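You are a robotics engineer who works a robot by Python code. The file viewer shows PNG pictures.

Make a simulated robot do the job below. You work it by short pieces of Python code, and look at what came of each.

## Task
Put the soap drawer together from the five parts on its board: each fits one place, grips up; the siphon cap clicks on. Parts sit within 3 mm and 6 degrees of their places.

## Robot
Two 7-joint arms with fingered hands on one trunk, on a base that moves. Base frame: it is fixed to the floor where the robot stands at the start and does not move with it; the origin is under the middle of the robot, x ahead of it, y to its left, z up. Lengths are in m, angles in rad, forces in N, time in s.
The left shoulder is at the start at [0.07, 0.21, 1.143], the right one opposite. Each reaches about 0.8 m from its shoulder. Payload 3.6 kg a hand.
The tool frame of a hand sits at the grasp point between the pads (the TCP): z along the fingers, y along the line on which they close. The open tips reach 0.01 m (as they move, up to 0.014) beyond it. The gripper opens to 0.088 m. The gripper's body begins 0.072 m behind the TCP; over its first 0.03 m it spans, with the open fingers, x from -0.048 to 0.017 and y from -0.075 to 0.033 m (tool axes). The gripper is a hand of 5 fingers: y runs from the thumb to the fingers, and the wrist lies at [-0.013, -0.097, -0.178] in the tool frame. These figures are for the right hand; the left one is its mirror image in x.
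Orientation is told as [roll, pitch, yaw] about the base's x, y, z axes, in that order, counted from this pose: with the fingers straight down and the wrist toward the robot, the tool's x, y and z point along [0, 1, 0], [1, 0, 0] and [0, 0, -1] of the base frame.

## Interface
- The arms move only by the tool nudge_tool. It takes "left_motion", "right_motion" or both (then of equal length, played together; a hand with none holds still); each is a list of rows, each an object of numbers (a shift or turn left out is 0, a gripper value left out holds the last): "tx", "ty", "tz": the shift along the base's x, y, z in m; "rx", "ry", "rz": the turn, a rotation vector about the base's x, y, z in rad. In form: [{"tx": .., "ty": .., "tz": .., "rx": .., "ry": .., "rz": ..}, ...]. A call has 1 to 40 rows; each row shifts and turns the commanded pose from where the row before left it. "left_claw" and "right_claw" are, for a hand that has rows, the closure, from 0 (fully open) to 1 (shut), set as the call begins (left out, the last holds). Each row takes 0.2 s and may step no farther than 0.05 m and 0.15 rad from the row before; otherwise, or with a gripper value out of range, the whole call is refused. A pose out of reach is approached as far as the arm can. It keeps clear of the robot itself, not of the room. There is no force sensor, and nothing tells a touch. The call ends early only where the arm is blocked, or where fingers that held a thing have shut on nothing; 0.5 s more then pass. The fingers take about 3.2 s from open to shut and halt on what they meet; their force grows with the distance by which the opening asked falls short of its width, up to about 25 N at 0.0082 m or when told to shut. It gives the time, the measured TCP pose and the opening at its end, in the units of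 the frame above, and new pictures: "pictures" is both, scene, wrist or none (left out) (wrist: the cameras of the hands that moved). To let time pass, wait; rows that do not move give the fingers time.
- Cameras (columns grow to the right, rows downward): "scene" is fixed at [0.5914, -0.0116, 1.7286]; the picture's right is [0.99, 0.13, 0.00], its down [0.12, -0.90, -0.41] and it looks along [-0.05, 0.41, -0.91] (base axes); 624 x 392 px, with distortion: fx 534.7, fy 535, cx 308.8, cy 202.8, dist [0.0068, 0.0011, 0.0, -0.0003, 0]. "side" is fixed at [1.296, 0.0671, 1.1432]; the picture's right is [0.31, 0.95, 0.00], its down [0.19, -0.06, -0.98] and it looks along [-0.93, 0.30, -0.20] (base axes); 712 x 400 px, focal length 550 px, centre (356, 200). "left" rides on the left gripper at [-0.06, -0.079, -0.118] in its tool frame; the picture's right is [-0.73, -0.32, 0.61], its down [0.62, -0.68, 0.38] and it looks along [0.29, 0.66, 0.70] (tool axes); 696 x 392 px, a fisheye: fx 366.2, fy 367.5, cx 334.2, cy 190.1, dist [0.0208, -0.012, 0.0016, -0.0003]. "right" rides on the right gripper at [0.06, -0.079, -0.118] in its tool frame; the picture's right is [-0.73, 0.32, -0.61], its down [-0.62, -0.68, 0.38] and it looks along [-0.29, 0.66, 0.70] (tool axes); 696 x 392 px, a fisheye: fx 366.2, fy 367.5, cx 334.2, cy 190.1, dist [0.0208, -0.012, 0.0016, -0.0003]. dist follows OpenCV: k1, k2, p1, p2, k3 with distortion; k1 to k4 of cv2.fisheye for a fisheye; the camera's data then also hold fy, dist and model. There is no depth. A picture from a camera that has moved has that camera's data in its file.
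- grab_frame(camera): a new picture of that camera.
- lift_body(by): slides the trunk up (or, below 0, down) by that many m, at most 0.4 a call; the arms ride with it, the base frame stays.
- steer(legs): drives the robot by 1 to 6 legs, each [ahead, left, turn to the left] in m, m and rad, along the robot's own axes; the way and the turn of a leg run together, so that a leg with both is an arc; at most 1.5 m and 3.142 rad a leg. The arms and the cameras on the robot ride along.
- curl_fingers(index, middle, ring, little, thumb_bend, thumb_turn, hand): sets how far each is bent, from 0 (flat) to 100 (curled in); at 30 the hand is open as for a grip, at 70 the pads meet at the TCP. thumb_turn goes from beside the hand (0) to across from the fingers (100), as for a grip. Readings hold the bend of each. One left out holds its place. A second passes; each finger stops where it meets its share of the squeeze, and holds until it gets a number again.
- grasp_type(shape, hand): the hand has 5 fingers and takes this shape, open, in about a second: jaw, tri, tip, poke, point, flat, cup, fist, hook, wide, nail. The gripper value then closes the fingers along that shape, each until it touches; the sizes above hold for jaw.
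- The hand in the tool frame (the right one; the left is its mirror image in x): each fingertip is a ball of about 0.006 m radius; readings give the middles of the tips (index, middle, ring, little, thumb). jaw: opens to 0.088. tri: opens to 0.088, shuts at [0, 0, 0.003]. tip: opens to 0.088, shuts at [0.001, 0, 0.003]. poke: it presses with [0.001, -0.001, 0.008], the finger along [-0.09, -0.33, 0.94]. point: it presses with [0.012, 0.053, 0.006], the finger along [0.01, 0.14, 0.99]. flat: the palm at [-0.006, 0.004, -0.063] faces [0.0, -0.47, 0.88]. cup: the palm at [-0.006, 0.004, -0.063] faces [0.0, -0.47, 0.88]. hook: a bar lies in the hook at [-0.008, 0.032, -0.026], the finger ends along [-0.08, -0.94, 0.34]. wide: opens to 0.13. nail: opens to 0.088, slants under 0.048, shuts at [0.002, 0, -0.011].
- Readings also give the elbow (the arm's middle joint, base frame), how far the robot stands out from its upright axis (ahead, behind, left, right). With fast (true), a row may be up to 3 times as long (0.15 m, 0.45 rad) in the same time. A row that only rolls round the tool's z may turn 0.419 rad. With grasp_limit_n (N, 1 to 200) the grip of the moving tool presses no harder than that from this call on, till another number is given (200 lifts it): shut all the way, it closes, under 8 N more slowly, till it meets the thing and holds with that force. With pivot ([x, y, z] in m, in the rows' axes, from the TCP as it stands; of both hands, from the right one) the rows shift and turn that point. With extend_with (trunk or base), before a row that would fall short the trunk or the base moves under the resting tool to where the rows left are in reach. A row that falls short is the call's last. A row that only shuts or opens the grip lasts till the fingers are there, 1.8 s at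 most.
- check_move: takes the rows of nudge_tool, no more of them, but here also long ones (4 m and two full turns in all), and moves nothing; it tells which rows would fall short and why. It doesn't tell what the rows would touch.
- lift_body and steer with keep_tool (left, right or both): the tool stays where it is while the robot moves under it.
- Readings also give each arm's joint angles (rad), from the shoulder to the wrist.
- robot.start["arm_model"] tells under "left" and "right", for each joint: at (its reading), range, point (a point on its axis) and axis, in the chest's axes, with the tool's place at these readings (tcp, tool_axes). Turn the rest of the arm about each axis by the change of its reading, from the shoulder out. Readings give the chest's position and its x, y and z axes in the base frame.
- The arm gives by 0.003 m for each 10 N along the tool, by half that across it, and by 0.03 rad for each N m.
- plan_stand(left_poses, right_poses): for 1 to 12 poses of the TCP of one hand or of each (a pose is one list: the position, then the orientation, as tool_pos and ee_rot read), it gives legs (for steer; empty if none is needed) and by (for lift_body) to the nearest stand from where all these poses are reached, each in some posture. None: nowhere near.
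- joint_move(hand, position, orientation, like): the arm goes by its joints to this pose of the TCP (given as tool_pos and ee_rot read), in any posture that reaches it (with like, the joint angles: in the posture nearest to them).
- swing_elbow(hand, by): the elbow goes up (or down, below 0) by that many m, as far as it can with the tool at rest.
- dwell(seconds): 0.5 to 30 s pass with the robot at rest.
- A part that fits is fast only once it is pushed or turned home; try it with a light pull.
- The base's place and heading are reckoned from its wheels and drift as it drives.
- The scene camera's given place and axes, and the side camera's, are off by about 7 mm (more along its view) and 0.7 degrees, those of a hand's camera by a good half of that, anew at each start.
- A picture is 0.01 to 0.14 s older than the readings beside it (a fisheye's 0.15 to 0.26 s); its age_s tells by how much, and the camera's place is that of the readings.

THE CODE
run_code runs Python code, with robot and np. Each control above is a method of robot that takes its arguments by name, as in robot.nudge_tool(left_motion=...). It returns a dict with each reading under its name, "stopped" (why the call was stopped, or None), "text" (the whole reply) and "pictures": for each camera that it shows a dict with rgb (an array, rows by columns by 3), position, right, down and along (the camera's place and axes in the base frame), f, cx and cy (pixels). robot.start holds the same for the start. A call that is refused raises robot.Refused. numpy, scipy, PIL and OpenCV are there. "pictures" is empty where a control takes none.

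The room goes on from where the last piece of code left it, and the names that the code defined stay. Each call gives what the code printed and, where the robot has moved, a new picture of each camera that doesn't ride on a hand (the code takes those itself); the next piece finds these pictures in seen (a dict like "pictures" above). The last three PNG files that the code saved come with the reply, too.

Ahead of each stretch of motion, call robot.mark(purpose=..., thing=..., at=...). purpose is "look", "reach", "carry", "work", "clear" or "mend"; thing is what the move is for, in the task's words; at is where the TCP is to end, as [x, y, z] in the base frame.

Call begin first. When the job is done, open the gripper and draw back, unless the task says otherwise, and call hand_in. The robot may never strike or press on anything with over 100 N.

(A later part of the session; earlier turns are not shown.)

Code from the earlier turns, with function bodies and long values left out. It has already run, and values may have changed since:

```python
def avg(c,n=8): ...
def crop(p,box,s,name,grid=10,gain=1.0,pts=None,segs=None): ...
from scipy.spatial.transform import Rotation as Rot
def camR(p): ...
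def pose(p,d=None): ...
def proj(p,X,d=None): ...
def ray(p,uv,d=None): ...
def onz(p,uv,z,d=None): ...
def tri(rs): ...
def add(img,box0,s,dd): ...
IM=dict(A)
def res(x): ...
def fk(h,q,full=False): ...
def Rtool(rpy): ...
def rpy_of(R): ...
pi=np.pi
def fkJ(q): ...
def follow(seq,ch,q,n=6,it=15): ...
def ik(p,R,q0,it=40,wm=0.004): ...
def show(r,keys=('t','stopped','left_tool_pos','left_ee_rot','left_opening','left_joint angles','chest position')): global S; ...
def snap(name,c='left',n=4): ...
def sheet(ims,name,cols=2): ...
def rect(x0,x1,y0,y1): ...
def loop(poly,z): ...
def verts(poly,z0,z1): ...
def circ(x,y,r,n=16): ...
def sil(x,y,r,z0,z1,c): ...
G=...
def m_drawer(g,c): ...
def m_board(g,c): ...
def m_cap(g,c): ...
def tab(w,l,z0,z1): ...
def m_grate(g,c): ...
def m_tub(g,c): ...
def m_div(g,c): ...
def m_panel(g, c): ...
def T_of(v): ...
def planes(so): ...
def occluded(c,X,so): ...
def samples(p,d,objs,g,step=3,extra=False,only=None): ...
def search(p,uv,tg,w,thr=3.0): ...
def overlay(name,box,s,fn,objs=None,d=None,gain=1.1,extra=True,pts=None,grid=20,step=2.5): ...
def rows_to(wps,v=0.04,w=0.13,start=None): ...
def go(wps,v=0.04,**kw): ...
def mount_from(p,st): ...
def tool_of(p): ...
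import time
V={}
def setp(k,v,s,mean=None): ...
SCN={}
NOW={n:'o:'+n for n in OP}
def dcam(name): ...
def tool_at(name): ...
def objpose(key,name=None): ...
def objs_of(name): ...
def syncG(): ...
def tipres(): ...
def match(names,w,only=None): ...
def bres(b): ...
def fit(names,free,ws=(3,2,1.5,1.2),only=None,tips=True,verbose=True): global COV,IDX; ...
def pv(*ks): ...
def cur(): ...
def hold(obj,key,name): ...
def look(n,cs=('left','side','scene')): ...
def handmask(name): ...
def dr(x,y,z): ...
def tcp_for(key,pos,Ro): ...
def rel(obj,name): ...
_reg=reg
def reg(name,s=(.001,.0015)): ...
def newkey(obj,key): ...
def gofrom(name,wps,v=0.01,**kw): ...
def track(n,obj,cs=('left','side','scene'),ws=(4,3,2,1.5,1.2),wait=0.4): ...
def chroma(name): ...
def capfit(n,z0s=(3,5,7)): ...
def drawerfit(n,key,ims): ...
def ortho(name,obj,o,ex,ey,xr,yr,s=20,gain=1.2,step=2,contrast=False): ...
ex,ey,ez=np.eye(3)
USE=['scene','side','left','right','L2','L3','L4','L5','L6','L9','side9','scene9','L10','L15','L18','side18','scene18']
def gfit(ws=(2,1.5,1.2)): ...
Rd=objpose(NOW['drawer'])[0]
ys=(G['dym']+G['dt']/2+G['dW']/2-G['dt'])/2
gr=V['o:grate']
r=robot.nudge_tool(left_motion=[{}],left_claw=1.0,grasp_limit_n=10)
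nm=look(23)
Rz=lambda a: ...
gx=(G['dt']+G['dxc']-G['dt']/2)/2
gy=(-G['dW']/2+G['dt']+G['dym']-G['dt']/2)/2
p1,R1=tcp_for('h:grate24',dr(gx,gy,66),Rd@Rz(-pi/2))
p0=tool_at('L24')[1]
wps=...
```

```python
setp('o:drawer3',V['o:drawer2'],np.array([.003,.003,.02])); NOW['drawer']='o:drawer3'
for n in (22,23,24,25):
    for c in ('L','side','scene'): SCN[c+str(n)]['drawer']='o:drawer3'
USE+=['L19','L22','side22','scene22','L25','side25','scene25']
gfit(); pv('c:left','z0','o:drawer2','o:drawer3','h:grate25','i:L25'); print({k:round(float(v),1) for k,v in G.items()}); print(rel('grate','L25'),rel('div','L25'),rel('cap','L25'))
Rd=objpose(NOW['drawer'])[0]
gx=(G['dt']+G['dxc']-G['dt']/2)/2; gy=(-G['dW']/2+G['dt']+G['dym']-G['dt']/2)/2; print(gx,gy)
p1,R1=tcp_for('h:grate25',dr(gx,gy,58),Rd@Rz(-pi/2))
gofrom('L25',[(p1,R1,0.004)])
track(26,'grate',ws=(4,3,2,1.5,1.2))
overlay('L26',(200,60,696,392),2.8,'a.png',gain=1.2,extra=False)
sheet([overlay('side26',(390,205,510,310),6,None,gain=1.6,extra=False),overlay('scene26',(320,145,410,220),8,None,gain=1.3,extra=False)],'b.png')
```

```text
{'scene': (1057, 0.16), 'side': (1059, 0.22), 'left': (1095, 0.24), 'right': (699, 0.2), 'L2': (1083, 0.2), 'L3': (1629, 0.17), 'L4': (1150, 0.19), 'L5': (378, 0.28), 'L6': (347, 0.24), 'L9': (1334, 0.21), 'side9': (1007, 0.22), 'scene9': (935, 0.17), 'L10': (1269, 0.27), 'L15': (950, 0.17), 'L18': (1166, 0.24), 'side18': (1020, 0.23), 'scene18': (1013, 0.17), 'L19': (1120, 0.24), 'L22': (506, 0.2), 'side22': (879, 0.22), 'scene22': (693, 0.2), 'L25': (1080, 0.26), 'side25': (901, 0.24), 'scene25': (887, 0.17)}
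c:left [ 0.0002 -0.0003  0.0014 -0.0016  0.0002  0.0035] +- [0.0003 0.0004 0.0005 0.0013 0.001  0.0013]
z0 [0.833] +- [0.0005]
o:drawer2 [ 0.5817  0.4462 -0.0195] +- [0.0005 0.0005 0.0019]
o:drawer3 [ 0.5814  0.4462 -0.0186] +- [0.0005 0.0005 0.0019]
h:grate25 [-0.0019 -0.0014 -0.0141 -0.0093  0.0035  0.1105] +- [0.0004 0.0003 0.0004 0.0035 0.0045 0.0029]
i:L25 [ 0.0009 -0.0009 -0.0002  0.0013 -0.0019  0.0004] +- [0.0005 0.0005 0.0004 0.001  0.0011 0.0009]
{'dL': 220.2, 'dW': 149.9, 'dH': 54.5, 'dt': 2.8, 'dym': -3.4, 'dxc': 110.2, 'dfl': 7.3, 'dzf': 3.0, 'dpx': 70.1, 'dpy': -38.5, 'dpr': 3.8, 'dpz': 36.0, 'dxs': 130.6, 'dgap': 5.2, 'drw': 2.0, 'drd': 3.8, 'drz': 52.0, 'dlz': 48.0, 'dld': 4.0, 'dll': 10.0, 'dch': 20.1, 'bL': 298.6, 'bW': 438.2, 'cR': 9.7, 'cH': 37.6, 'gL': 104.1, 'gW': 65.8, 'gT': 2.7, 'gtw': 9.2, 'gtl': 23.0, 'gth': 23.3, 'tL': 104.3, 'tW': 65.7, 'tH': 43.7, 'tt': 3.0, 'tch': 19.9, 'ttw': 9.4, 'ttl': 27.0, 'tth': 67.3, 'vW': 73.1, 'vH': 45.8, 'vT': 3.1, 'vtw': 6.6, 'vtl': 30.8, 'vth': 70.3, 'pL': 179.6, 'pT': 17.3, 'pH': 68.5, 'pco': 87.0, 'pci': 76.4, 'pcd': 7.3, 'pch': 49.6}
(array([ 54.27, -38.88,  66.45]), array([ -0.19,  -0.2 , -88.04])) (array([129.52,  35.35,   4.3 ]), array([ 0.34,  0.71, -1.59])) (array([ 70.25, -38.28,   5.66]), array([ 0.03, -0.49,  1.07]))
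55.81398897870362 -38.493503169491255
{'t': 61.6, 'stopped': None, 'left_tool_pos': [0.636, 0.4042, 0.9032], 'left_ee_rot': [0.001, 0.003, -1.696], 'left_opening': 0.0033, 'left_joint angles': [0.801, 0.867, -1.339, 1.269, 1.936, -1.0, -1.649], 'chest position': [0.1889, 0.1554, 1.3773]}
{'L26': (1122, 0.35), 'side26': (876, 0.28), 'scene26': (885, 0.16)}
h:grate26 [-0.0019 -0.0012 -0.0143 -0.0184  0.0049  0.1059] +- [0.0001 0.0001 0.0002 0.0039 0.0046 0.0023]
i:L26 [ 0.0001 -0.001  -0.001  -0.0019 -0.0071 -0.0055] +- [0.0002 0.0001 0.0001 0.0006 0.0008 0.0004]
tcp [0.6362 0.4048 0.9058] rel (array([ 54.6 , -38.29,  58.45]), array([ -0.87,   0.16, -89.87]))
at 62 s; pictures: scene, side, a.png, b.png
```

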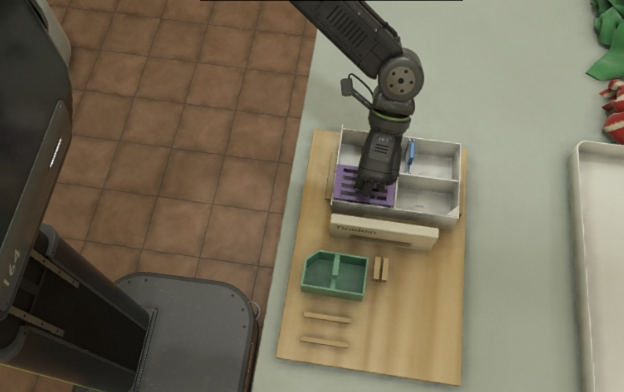

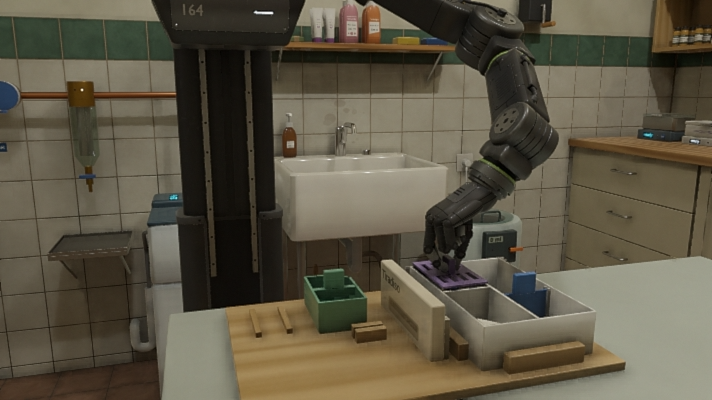

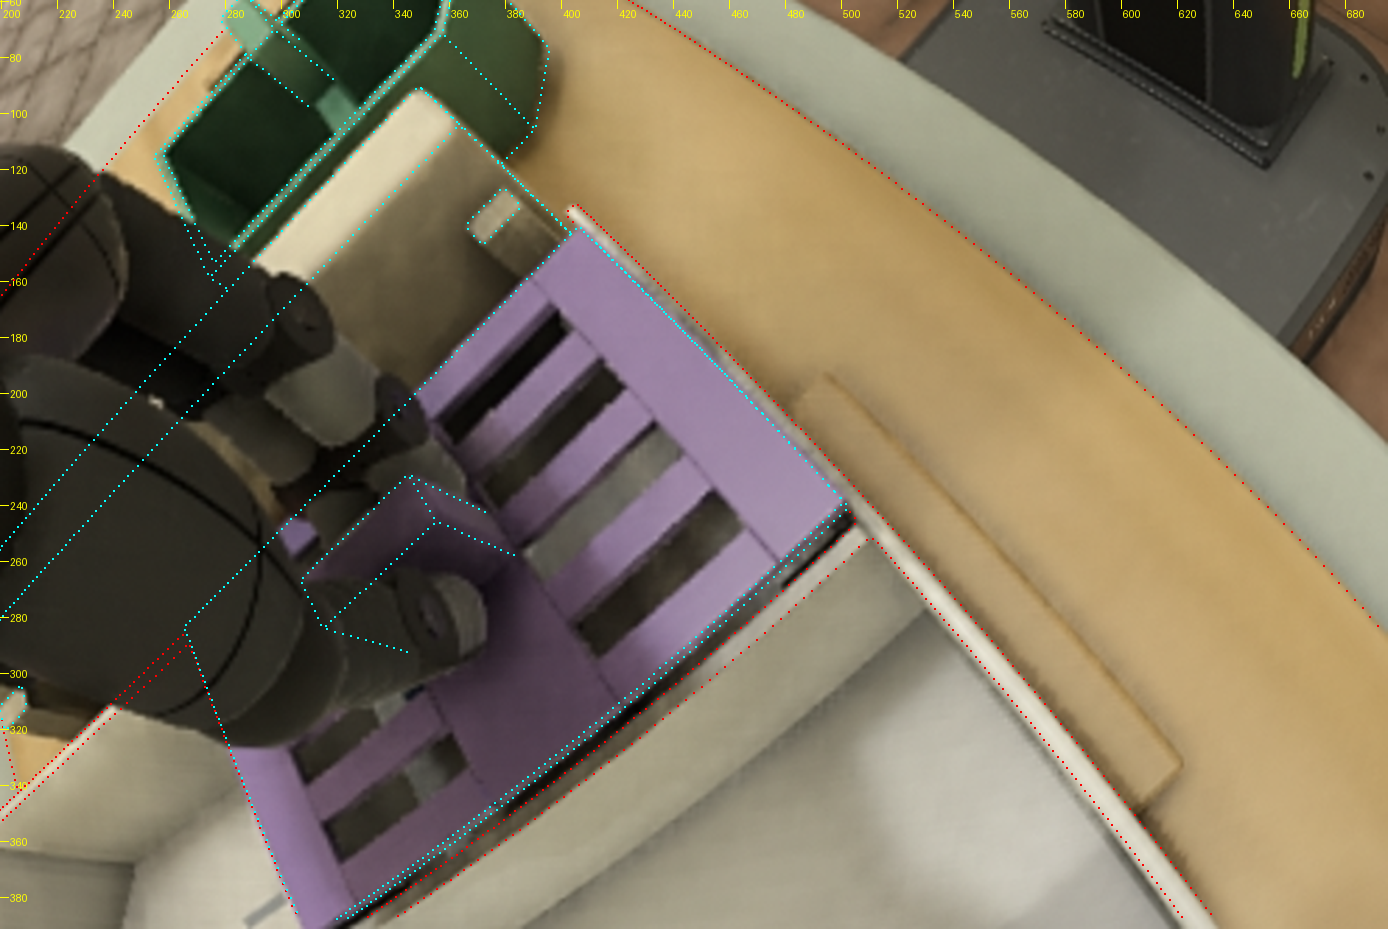

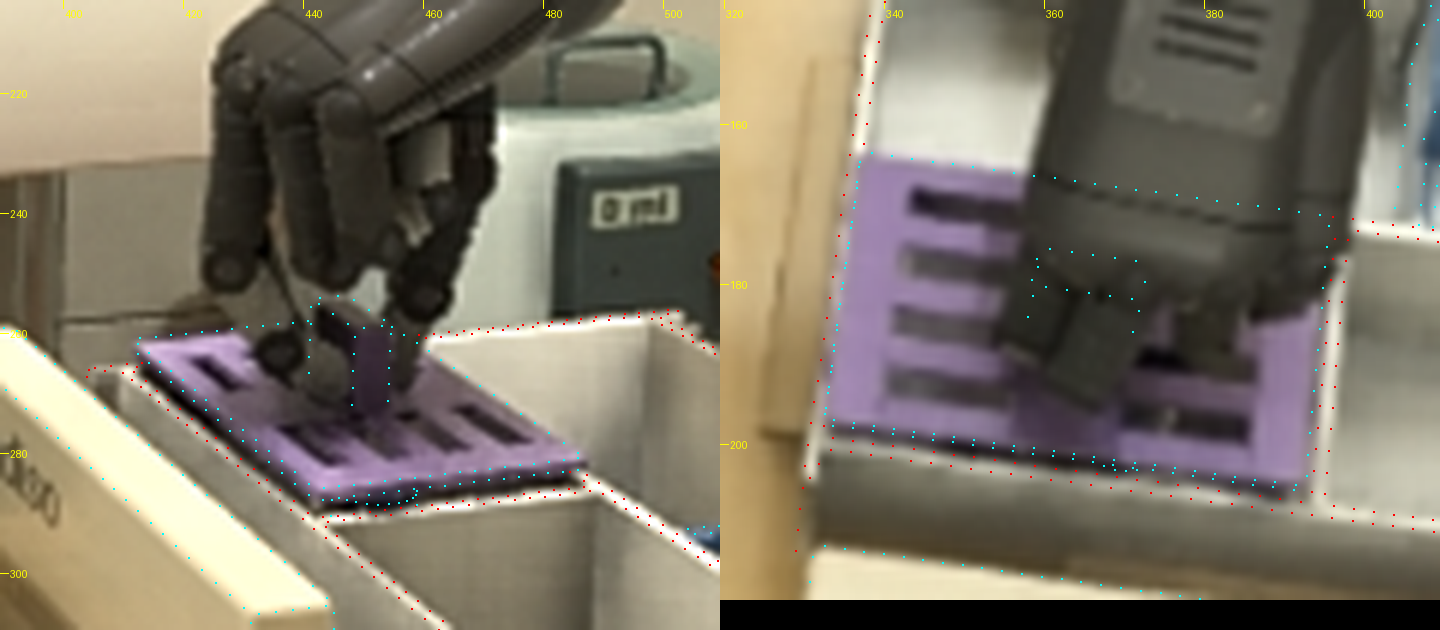

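```python
def reg(name,s=(.0015,.003)): _reg(name,s)
track(27,'grate',ws=(5,4,3,2,2,1.5,1.2),wait=0)
print(np.abs(IM['L27']['rgb']-IM['L26']['rgb']).mean(),tool_of(IM['L26'])[1],tool_of(IM['L27'])[1])
overlay('L27',(200,60,696,392),2.8,'a.png',gain=1.2,extra=False)
sheet([overlay('side27',(390,205,510,310),6,None,gain=1.6,extra=False),overlay('scene27',(320,145,410,220),8,None,gain=1.3,extra=False)],'b.png')
```

```text
{'L27': (1130, 0.29), 'side27': (875, 0.27), 'scene27': (886, 0.16)}
h:grate27 [-0.002  -0.0013 -0.014  -0.0202  0.0084  0.1057] +- [0.0001 0.0001 0.0002 0.0037 0.0044 0.0022]
i:L27 [ 0.001  -0.0009 -0.0007 -0.0017 -0.0114 -0.0051] +- [0.0002 0.0001 0.0001 0.0006 0.0008 0.0004]
tcp [0.6361 0.4047 0.9054] rel (array([ 54.49, -38.26,  58.26]), array([ -0.81,   0.18, -89.81]))
3.717906379505825 [0.6364 0.4049 0.9044] [0.6364 0.4049 0.9044]
at 62 s; pictures: a.png, b.png
```

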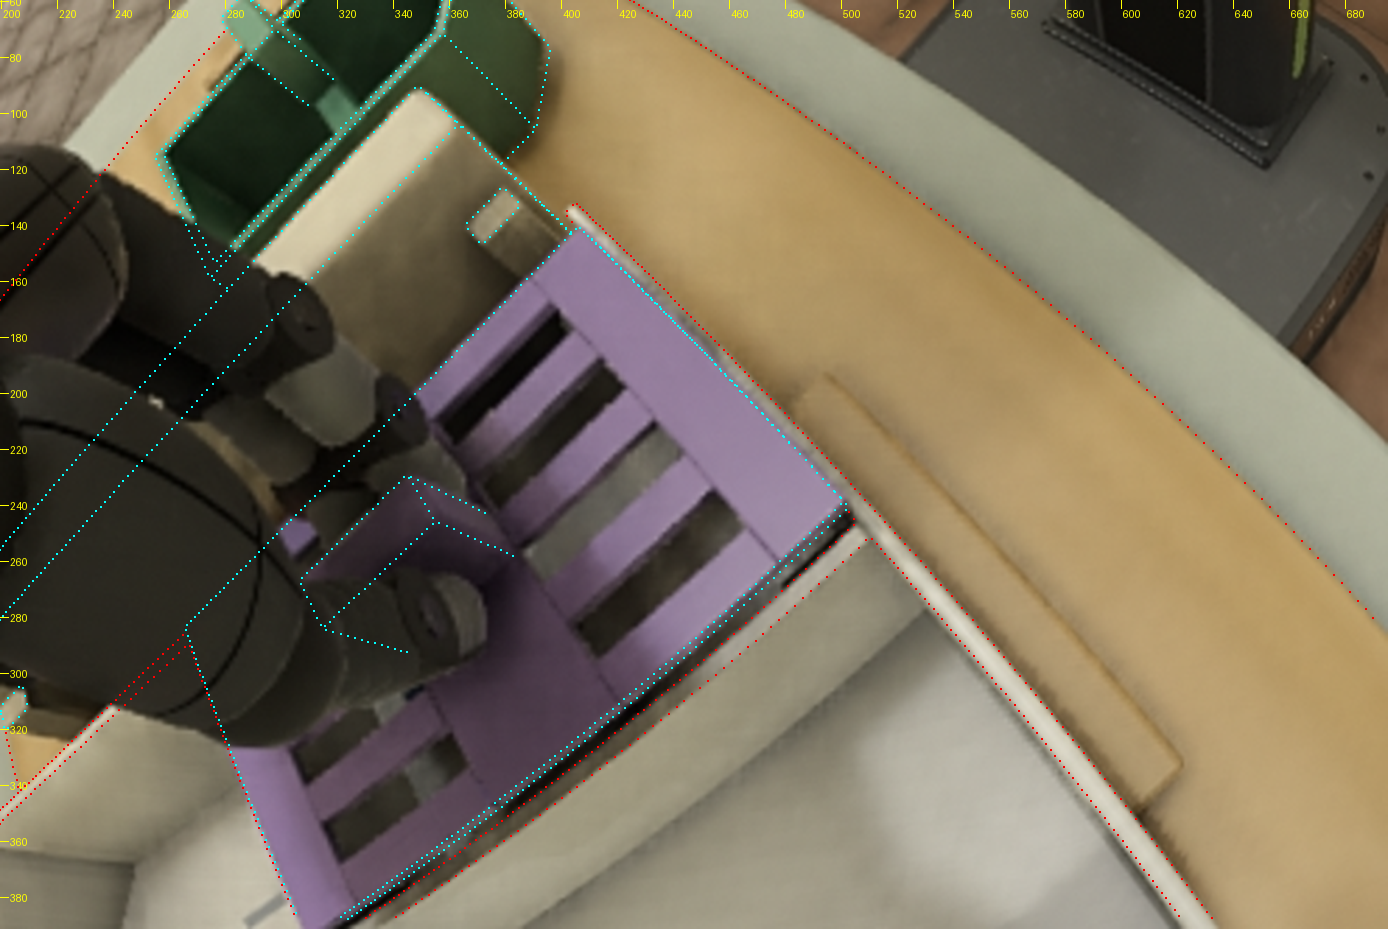

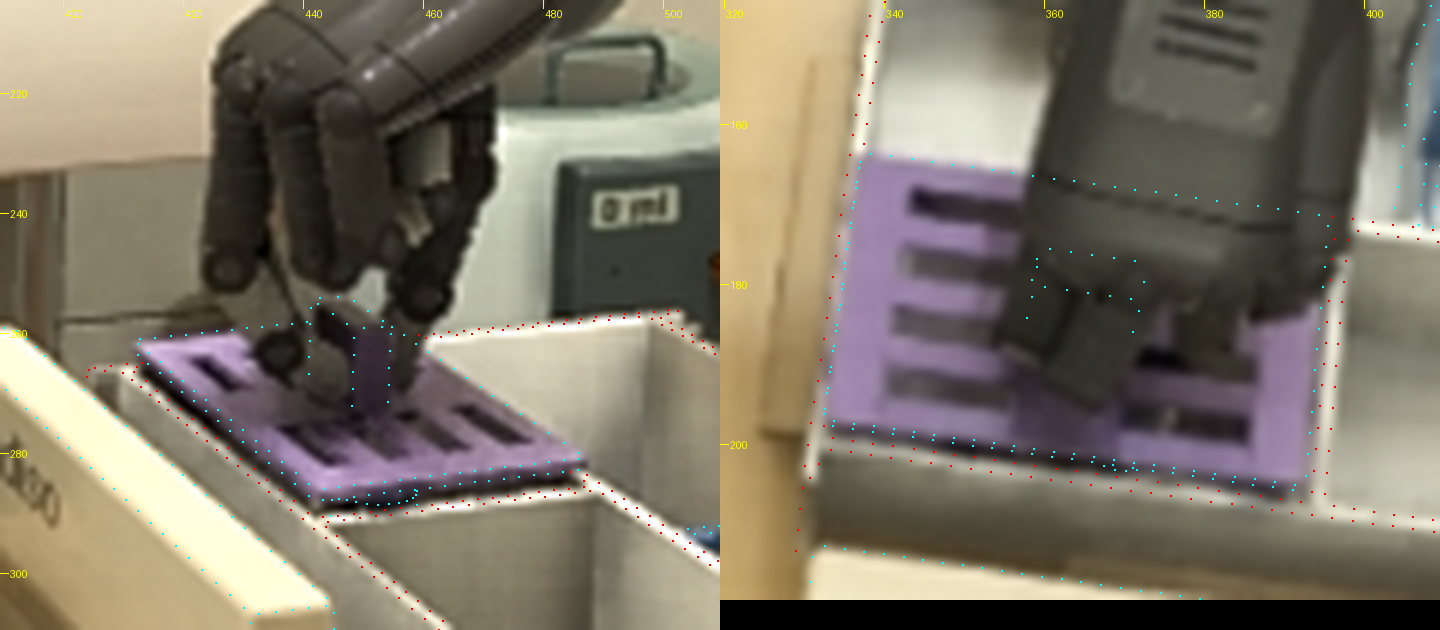

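```python
p1,R1=tcp_for('h:grate27',dr(gx+0.3,gy,56.5),Rd@Rz(-pi/2))
gofrom('L27',[(p1,R1,0.003),(p1-[0,0,0.009],R1,0.003)])
track(28,'grate',ws=(5,4,3,2,1.5,1.2))
overlay('L28',(200,60,696,392),2.8,'a.png',gain=1.2,extra=False)
sheet([overlay('side28',(390,205,510,310),6,None,gain=1.6,extra=False),overlay('scene28',(320,145,410,220),8,None,gain=1.3,extra=False)],'b.png')
```

```text
{'t': 62.9, 'stopped': None, 'left_tool_pos': [0.6373, 0.404, 0.898], 'left_ee_rot': [0.021, 0.005, -1.696], 'left_opening': 0.0031, 'left_joint angles': [0.785, 0.853, -1.328, 1.241, 1.937, -0.986, -1.681], 'chest position': [0.1876, 0.1547, 1.3774]}
{'L28': (1095, 0.34), 'side28': (830, 0.24), 'scene28': (900, 0.17)}
h:grate28 [-0.0023 -0.0019 -0.0127 -0.0246  0.0703  0.1076] +- [0.0001 0.0001 0.0002 0.004  0.0049 0.0024]
i:L28 [ 0.0003 -0.0009  0.0002  0.0011 -0.0027 -0.0001] +- [0.0002 0.0001 0.0001 0.0006 0.0008 0.0005]
tcp [0.638  0.4055 0.8979] rel (array([ 55.98, -37.11,  52.02]), array([ -0.17,   4.  , -89.93]))
at 63 s; pictures: scene, side, a.png, b.png
```

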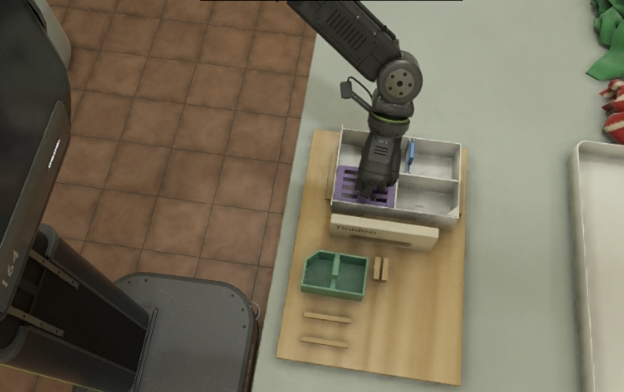

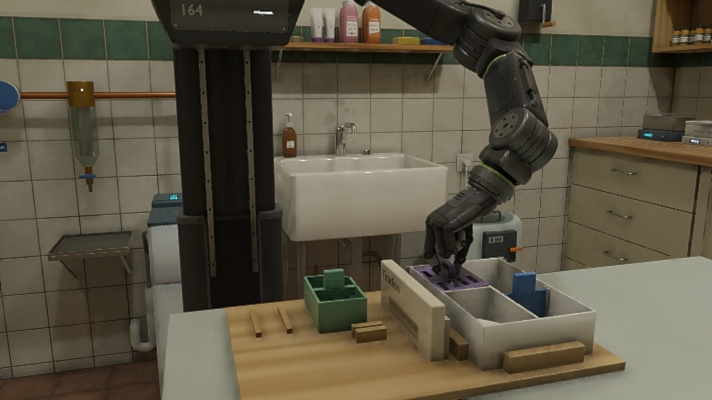

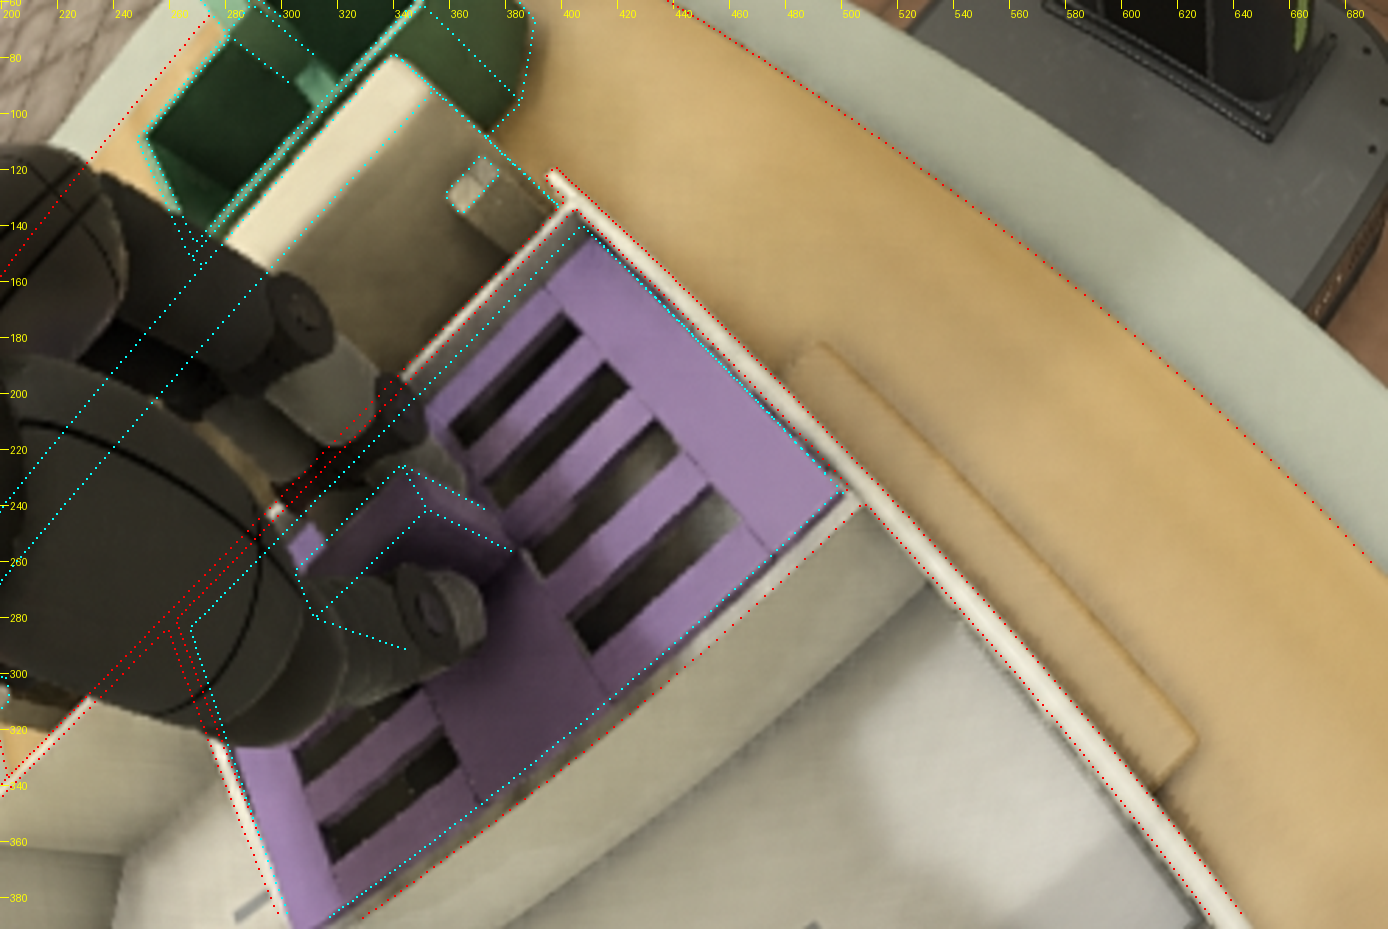

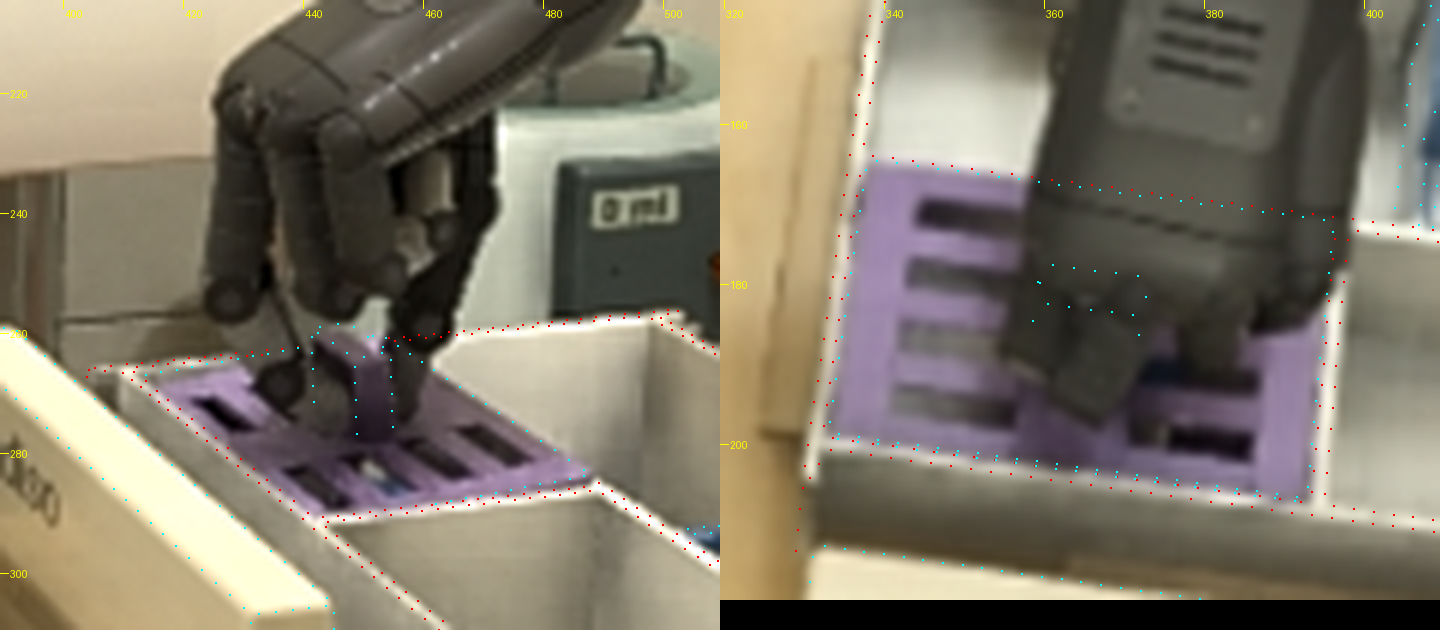

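```python
V['h:grate28'][4]+=0.05; V['h:grate28'][2]-=0.001
fit(['L28','side28','scene28'],lambda k:k in('h:grate28','i:L28'),ws=(3,2,1.5,1.2),tips=False); print(rel('grate','L28'),V['h:grate28'])
robot.mark(purpose='mend',thing='grate',at=[0.638,0.4035,0.896])
r=robot.nudge_tool(left_motion=[dict(ty=-0.001,tz=0.0015),dict(ty=-0.0012),{}]); show(r)
track(29,'grate',ws=(5,4,3,2,1.5,1.2))
overlay('L29',(200,60,696,392),2.8,'a.png',gain=1.2,extra=False)
sheet([overlay('side29',(390,205,510,310),6,None,gain=1.6,extra=False),overlay('scene29',(320,145,410,220),8,None,gain=1.3,extra=False)],'b.png')
```

```text
{'L28': (1124, 0.32), 'side28': (829, 0.24), 'scene28': (863, 0.16)}
(array([ 56.03, -36.82,  50.6 ]), array([  0.24,   6.72, -89.89])) [-0.0026 -0.0019 -0.0141 -0.0176  0.1179  0.1074]
{'t': 63.6, 'stopped': None, 'left_tool_pos': [0.6373, 0.4035, 0.8979], 'left_ee_rot': [0.021, 0.008, -1.696], 'left_opening': 0.0038, 'left_joint angles': [0.785, 0.853, -1.33, 1.246, 1.932, -0.983, -1.674], 'chest position': [0.1878, 0.1556, 1.379]}
{'L29': (1064, 0.36), 'side29': (828, 0.24), 'scene29': (855, 0.15)}
h:grate29 [-0.0025 -0.002  -0.014  -0.0162  0.113   0.1089] +- [0.0001 0.0001 0.0002 0.0041 0.0041 0.0026]
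i:L29 [-0.0002  0.0003 -0.0007 -0.0011 -0.0026  0.0005] +- [0.0002 0.0001 0.0001 0.0005 0.0008 0.0005]
tcp [0.6381 0.4055 0.8976] rel (array([ 56.02, -36.84,  50.45]), array([  0.39,   6.6 , -89.83]))
at 64 s; pictures: scene, side, a.png, b.png
```

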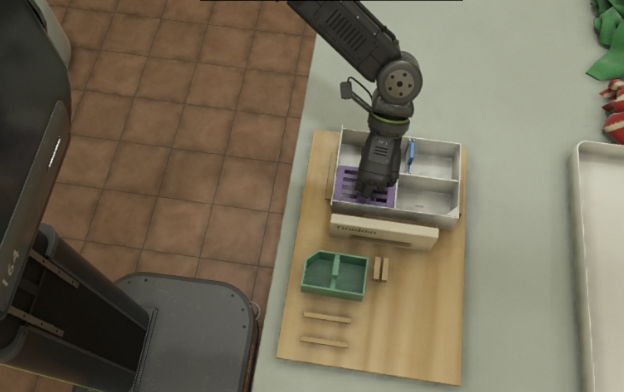

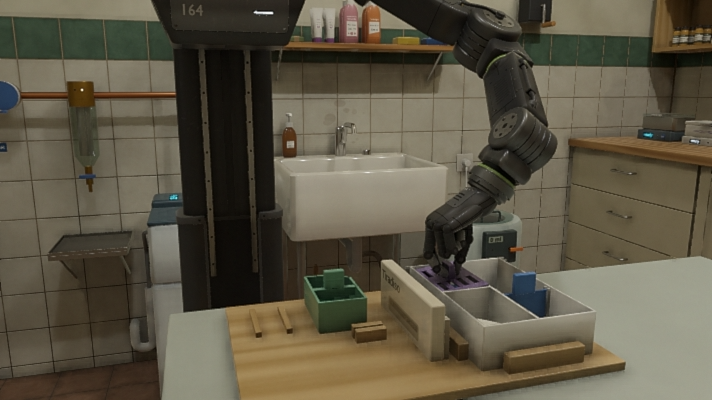

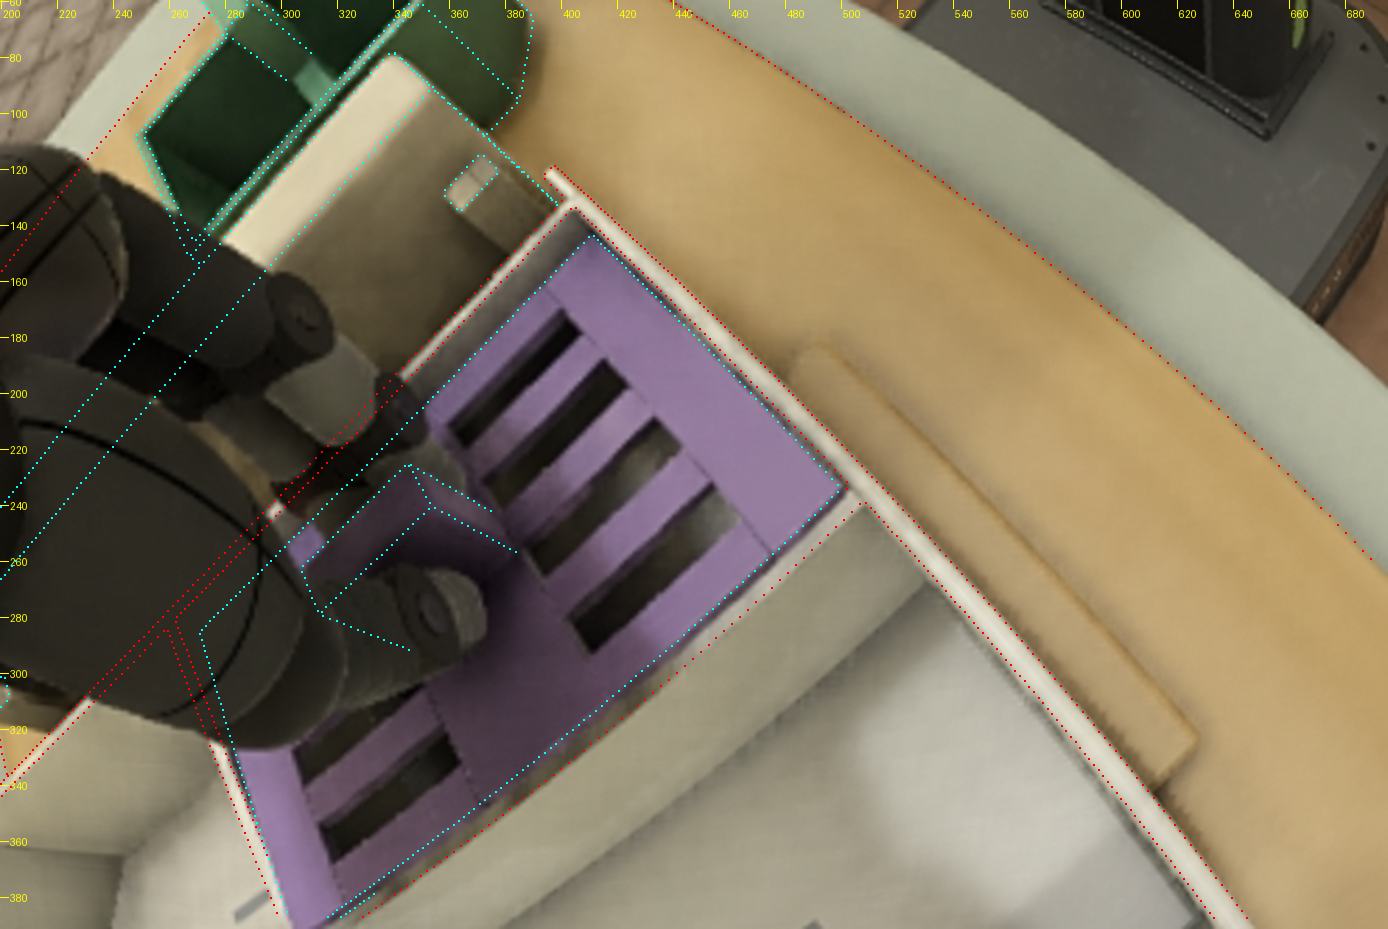

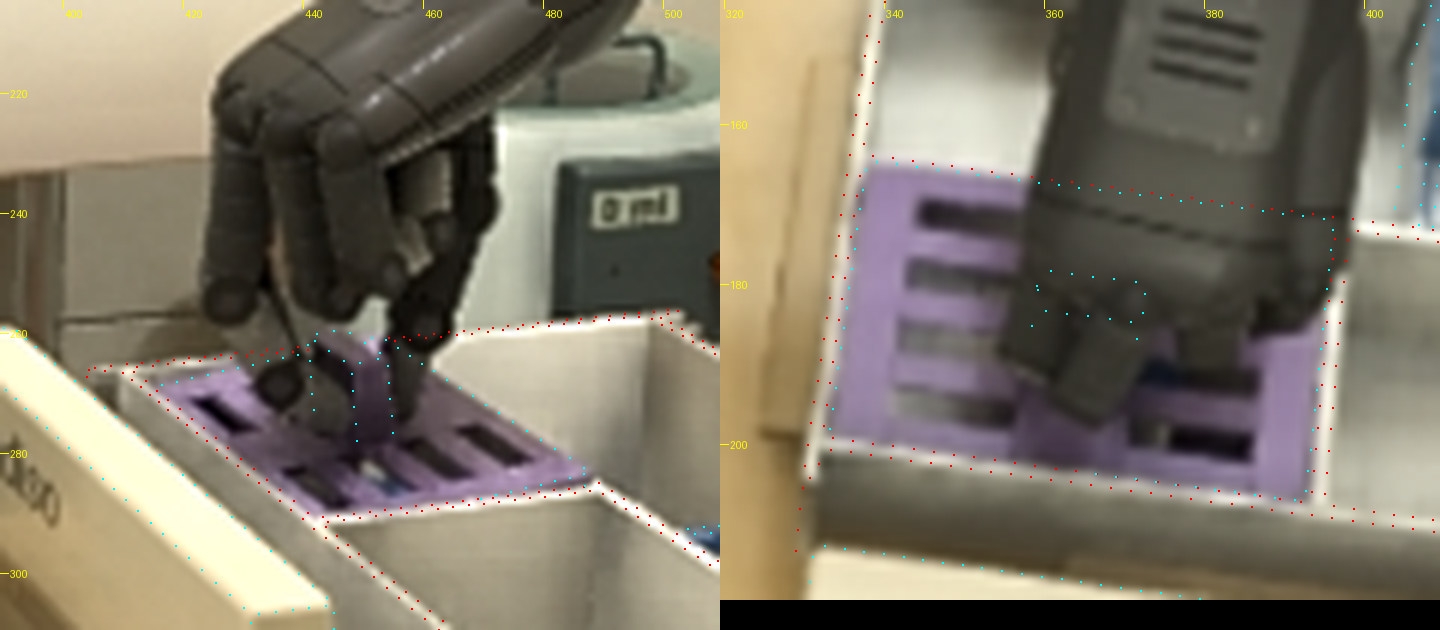

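```python
r=robot.nudge_tool(left_motion=[dict(ty=-0.0002,tz=0.0015)]*2); show(r)
track(30,'grate',ws=(5,4,3,2,1.5,1.2))
overlay('L30',(200,60,696,392),2.8,'a.png',gain=1.2,extra=False)
sheet([overlay('side30',(390,205,510,310),6,None,gain=1.6,extra=False),overlay('scene30',(320,145,410,220),8,None,gain=1.3,extra=False)],'b.png')
```

```text
{'t': 64.5, 'stopped': None, 'left_tool_pos': [0.6374, 0.4034, 0.8973], 'left_ee_rot': [0.019, 0.002, -1.698], 'left_opening': 0.0038, 'left_joint angles': [0.784, 0.857, -1.328, 1.257, 1.932, -0.981, -1.672], 'chest position': [0.19, 0.1561, 1.3778]}
{'L30': (1219, 0.33), 'side30': (839, 0.24), 'scene30': (845, 0.15)}
h:grate30 [-0.0031 -0.0024 -0.0128 -0.0195  0.078   0.1064] +- [0.0001 0.0001 0.0002 0.0045 0.0047 0.0028]
i:L30 [-0.0002  0.0003  0.0001 -0.0004 -0.001   0.0001] +- [0.0002 0.0001 0.0001 0.0005 0.0008 0.0004]
tcp [0.6376 0.4038 0.8974] rel (array([ 55.27, -37.91,  51.39]), array([  0.11,   4.43, -90.1 ]))
at 65 s; pictures: scene, side, a.png, b.png
```

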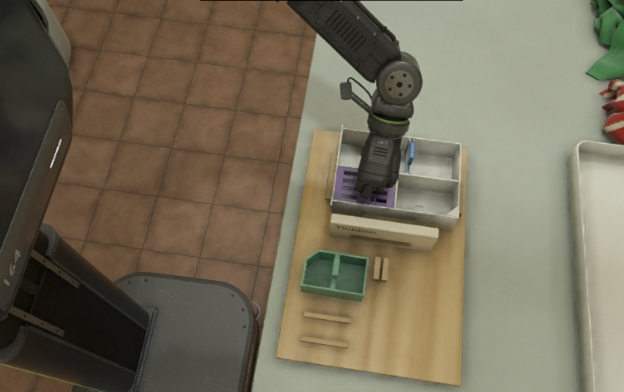

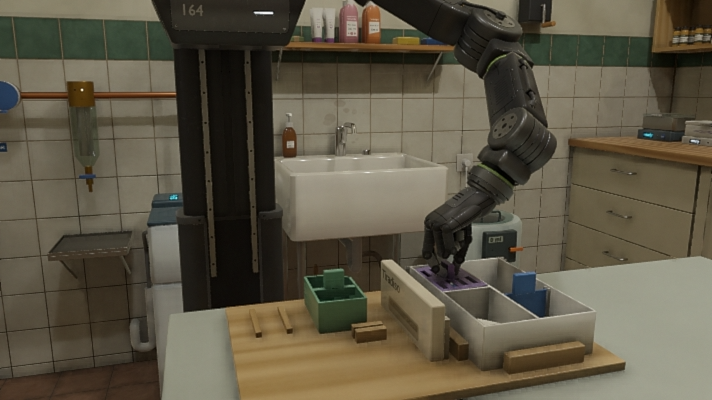

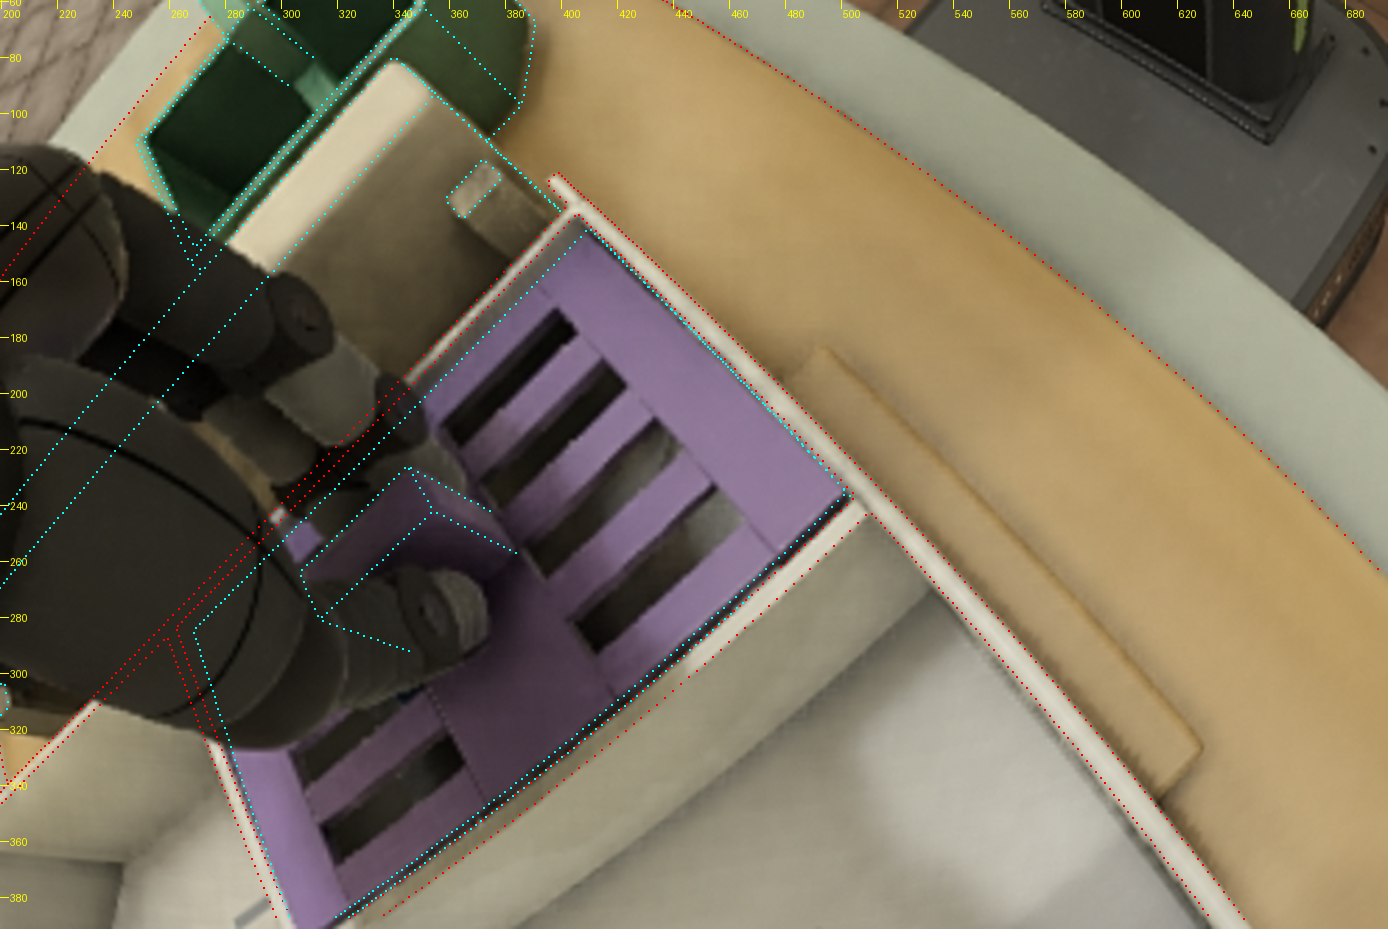

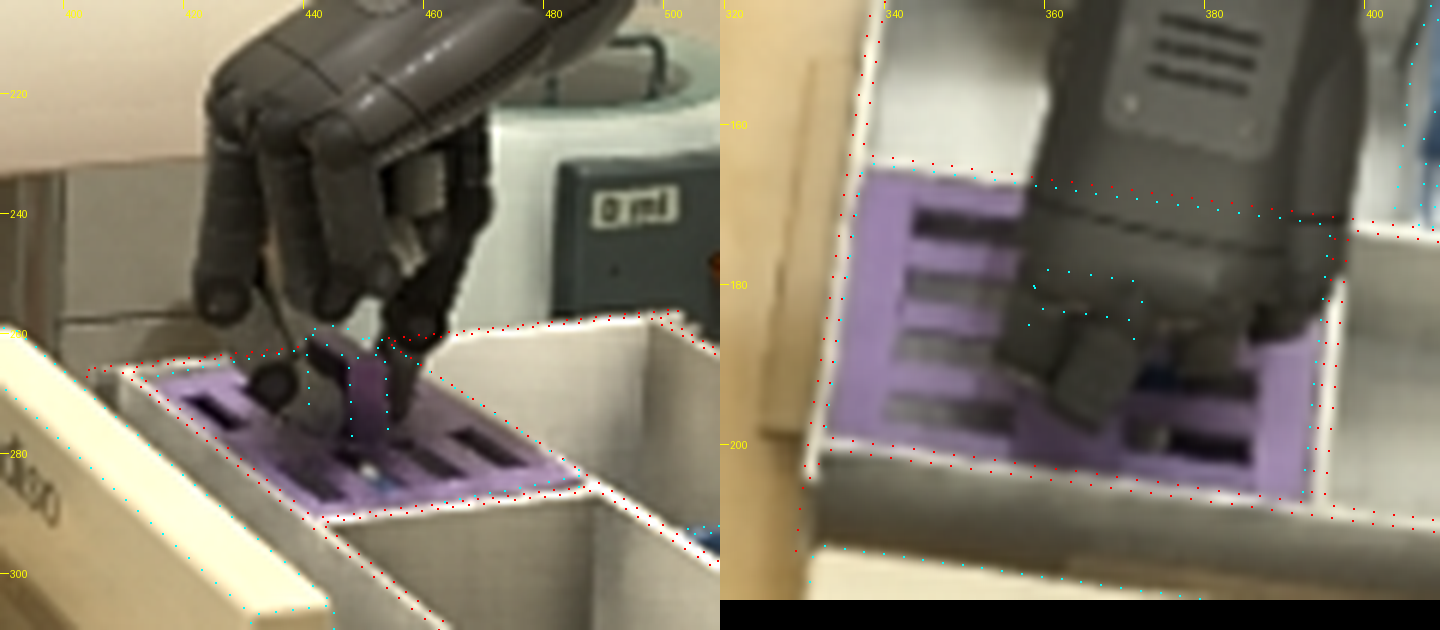

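```python
robot.mark(purpose='carry',thing='grate',at=[0.6376,0.404,0.894])
r=robot.nudge_tool(left_motion=[dict(ty=-0.0002,tz=-0.002,rx=-0.015)]*2,pivot=[0,0,-0.013]); show(r)
V['h:grate30'][4]-=0.03
track(31,'grate',ws=(5,4,3,2,1.5,1.2))
overlay('L31',(200,60,696,392),2.8,'a.png',gain=1.2,extra=False)
sheet([overlay('side31',(390,205,510,310),6,None,gain=1.6,extra=False),overlay('scene31',(320,145,410,220),8,None,gain=1.3,extra=False)],'b.png')
```

```text
{'t': 65.4, 'stopped': None, 'left_tool_pos': [0.637, 0.403, 0.8945], 'left_ee_rot': [0.025, -0.025, -1.701], 'left_opening': 0.0039, 'left_joint angles': [0.764, 0.846, -1.307, 1.22, 1.969, -0.993, -1.724], 'chest position': [0.1898, 0.1562, 1.3779]}
{'L31': (1130, 0.34), 'side31': (835, 0.25), 'scene31': (861, 0.15)}
h:grate31 [-0.0033 -0.0027 -0.0123 -0.0476  0.0743  0.101 ] +- [0.0002 0.0001 0.0002 0.0042 0.0043 0.0029]
i:L31 [ 0.0011 -0.0006 -0.0008 -0.0021  0.0013 -0.0026] +- [0.0002 0.0001 0.0001 0.0006 0.0008 0.0005]
tcp [0.6375 0.4041 0.8947] rel (array([ 54.9 , -37.73,  49.16]), array([ -1.39,   2.61, -90.37]))
at 65 s; pictures: scene, side, a.png, b.png
```

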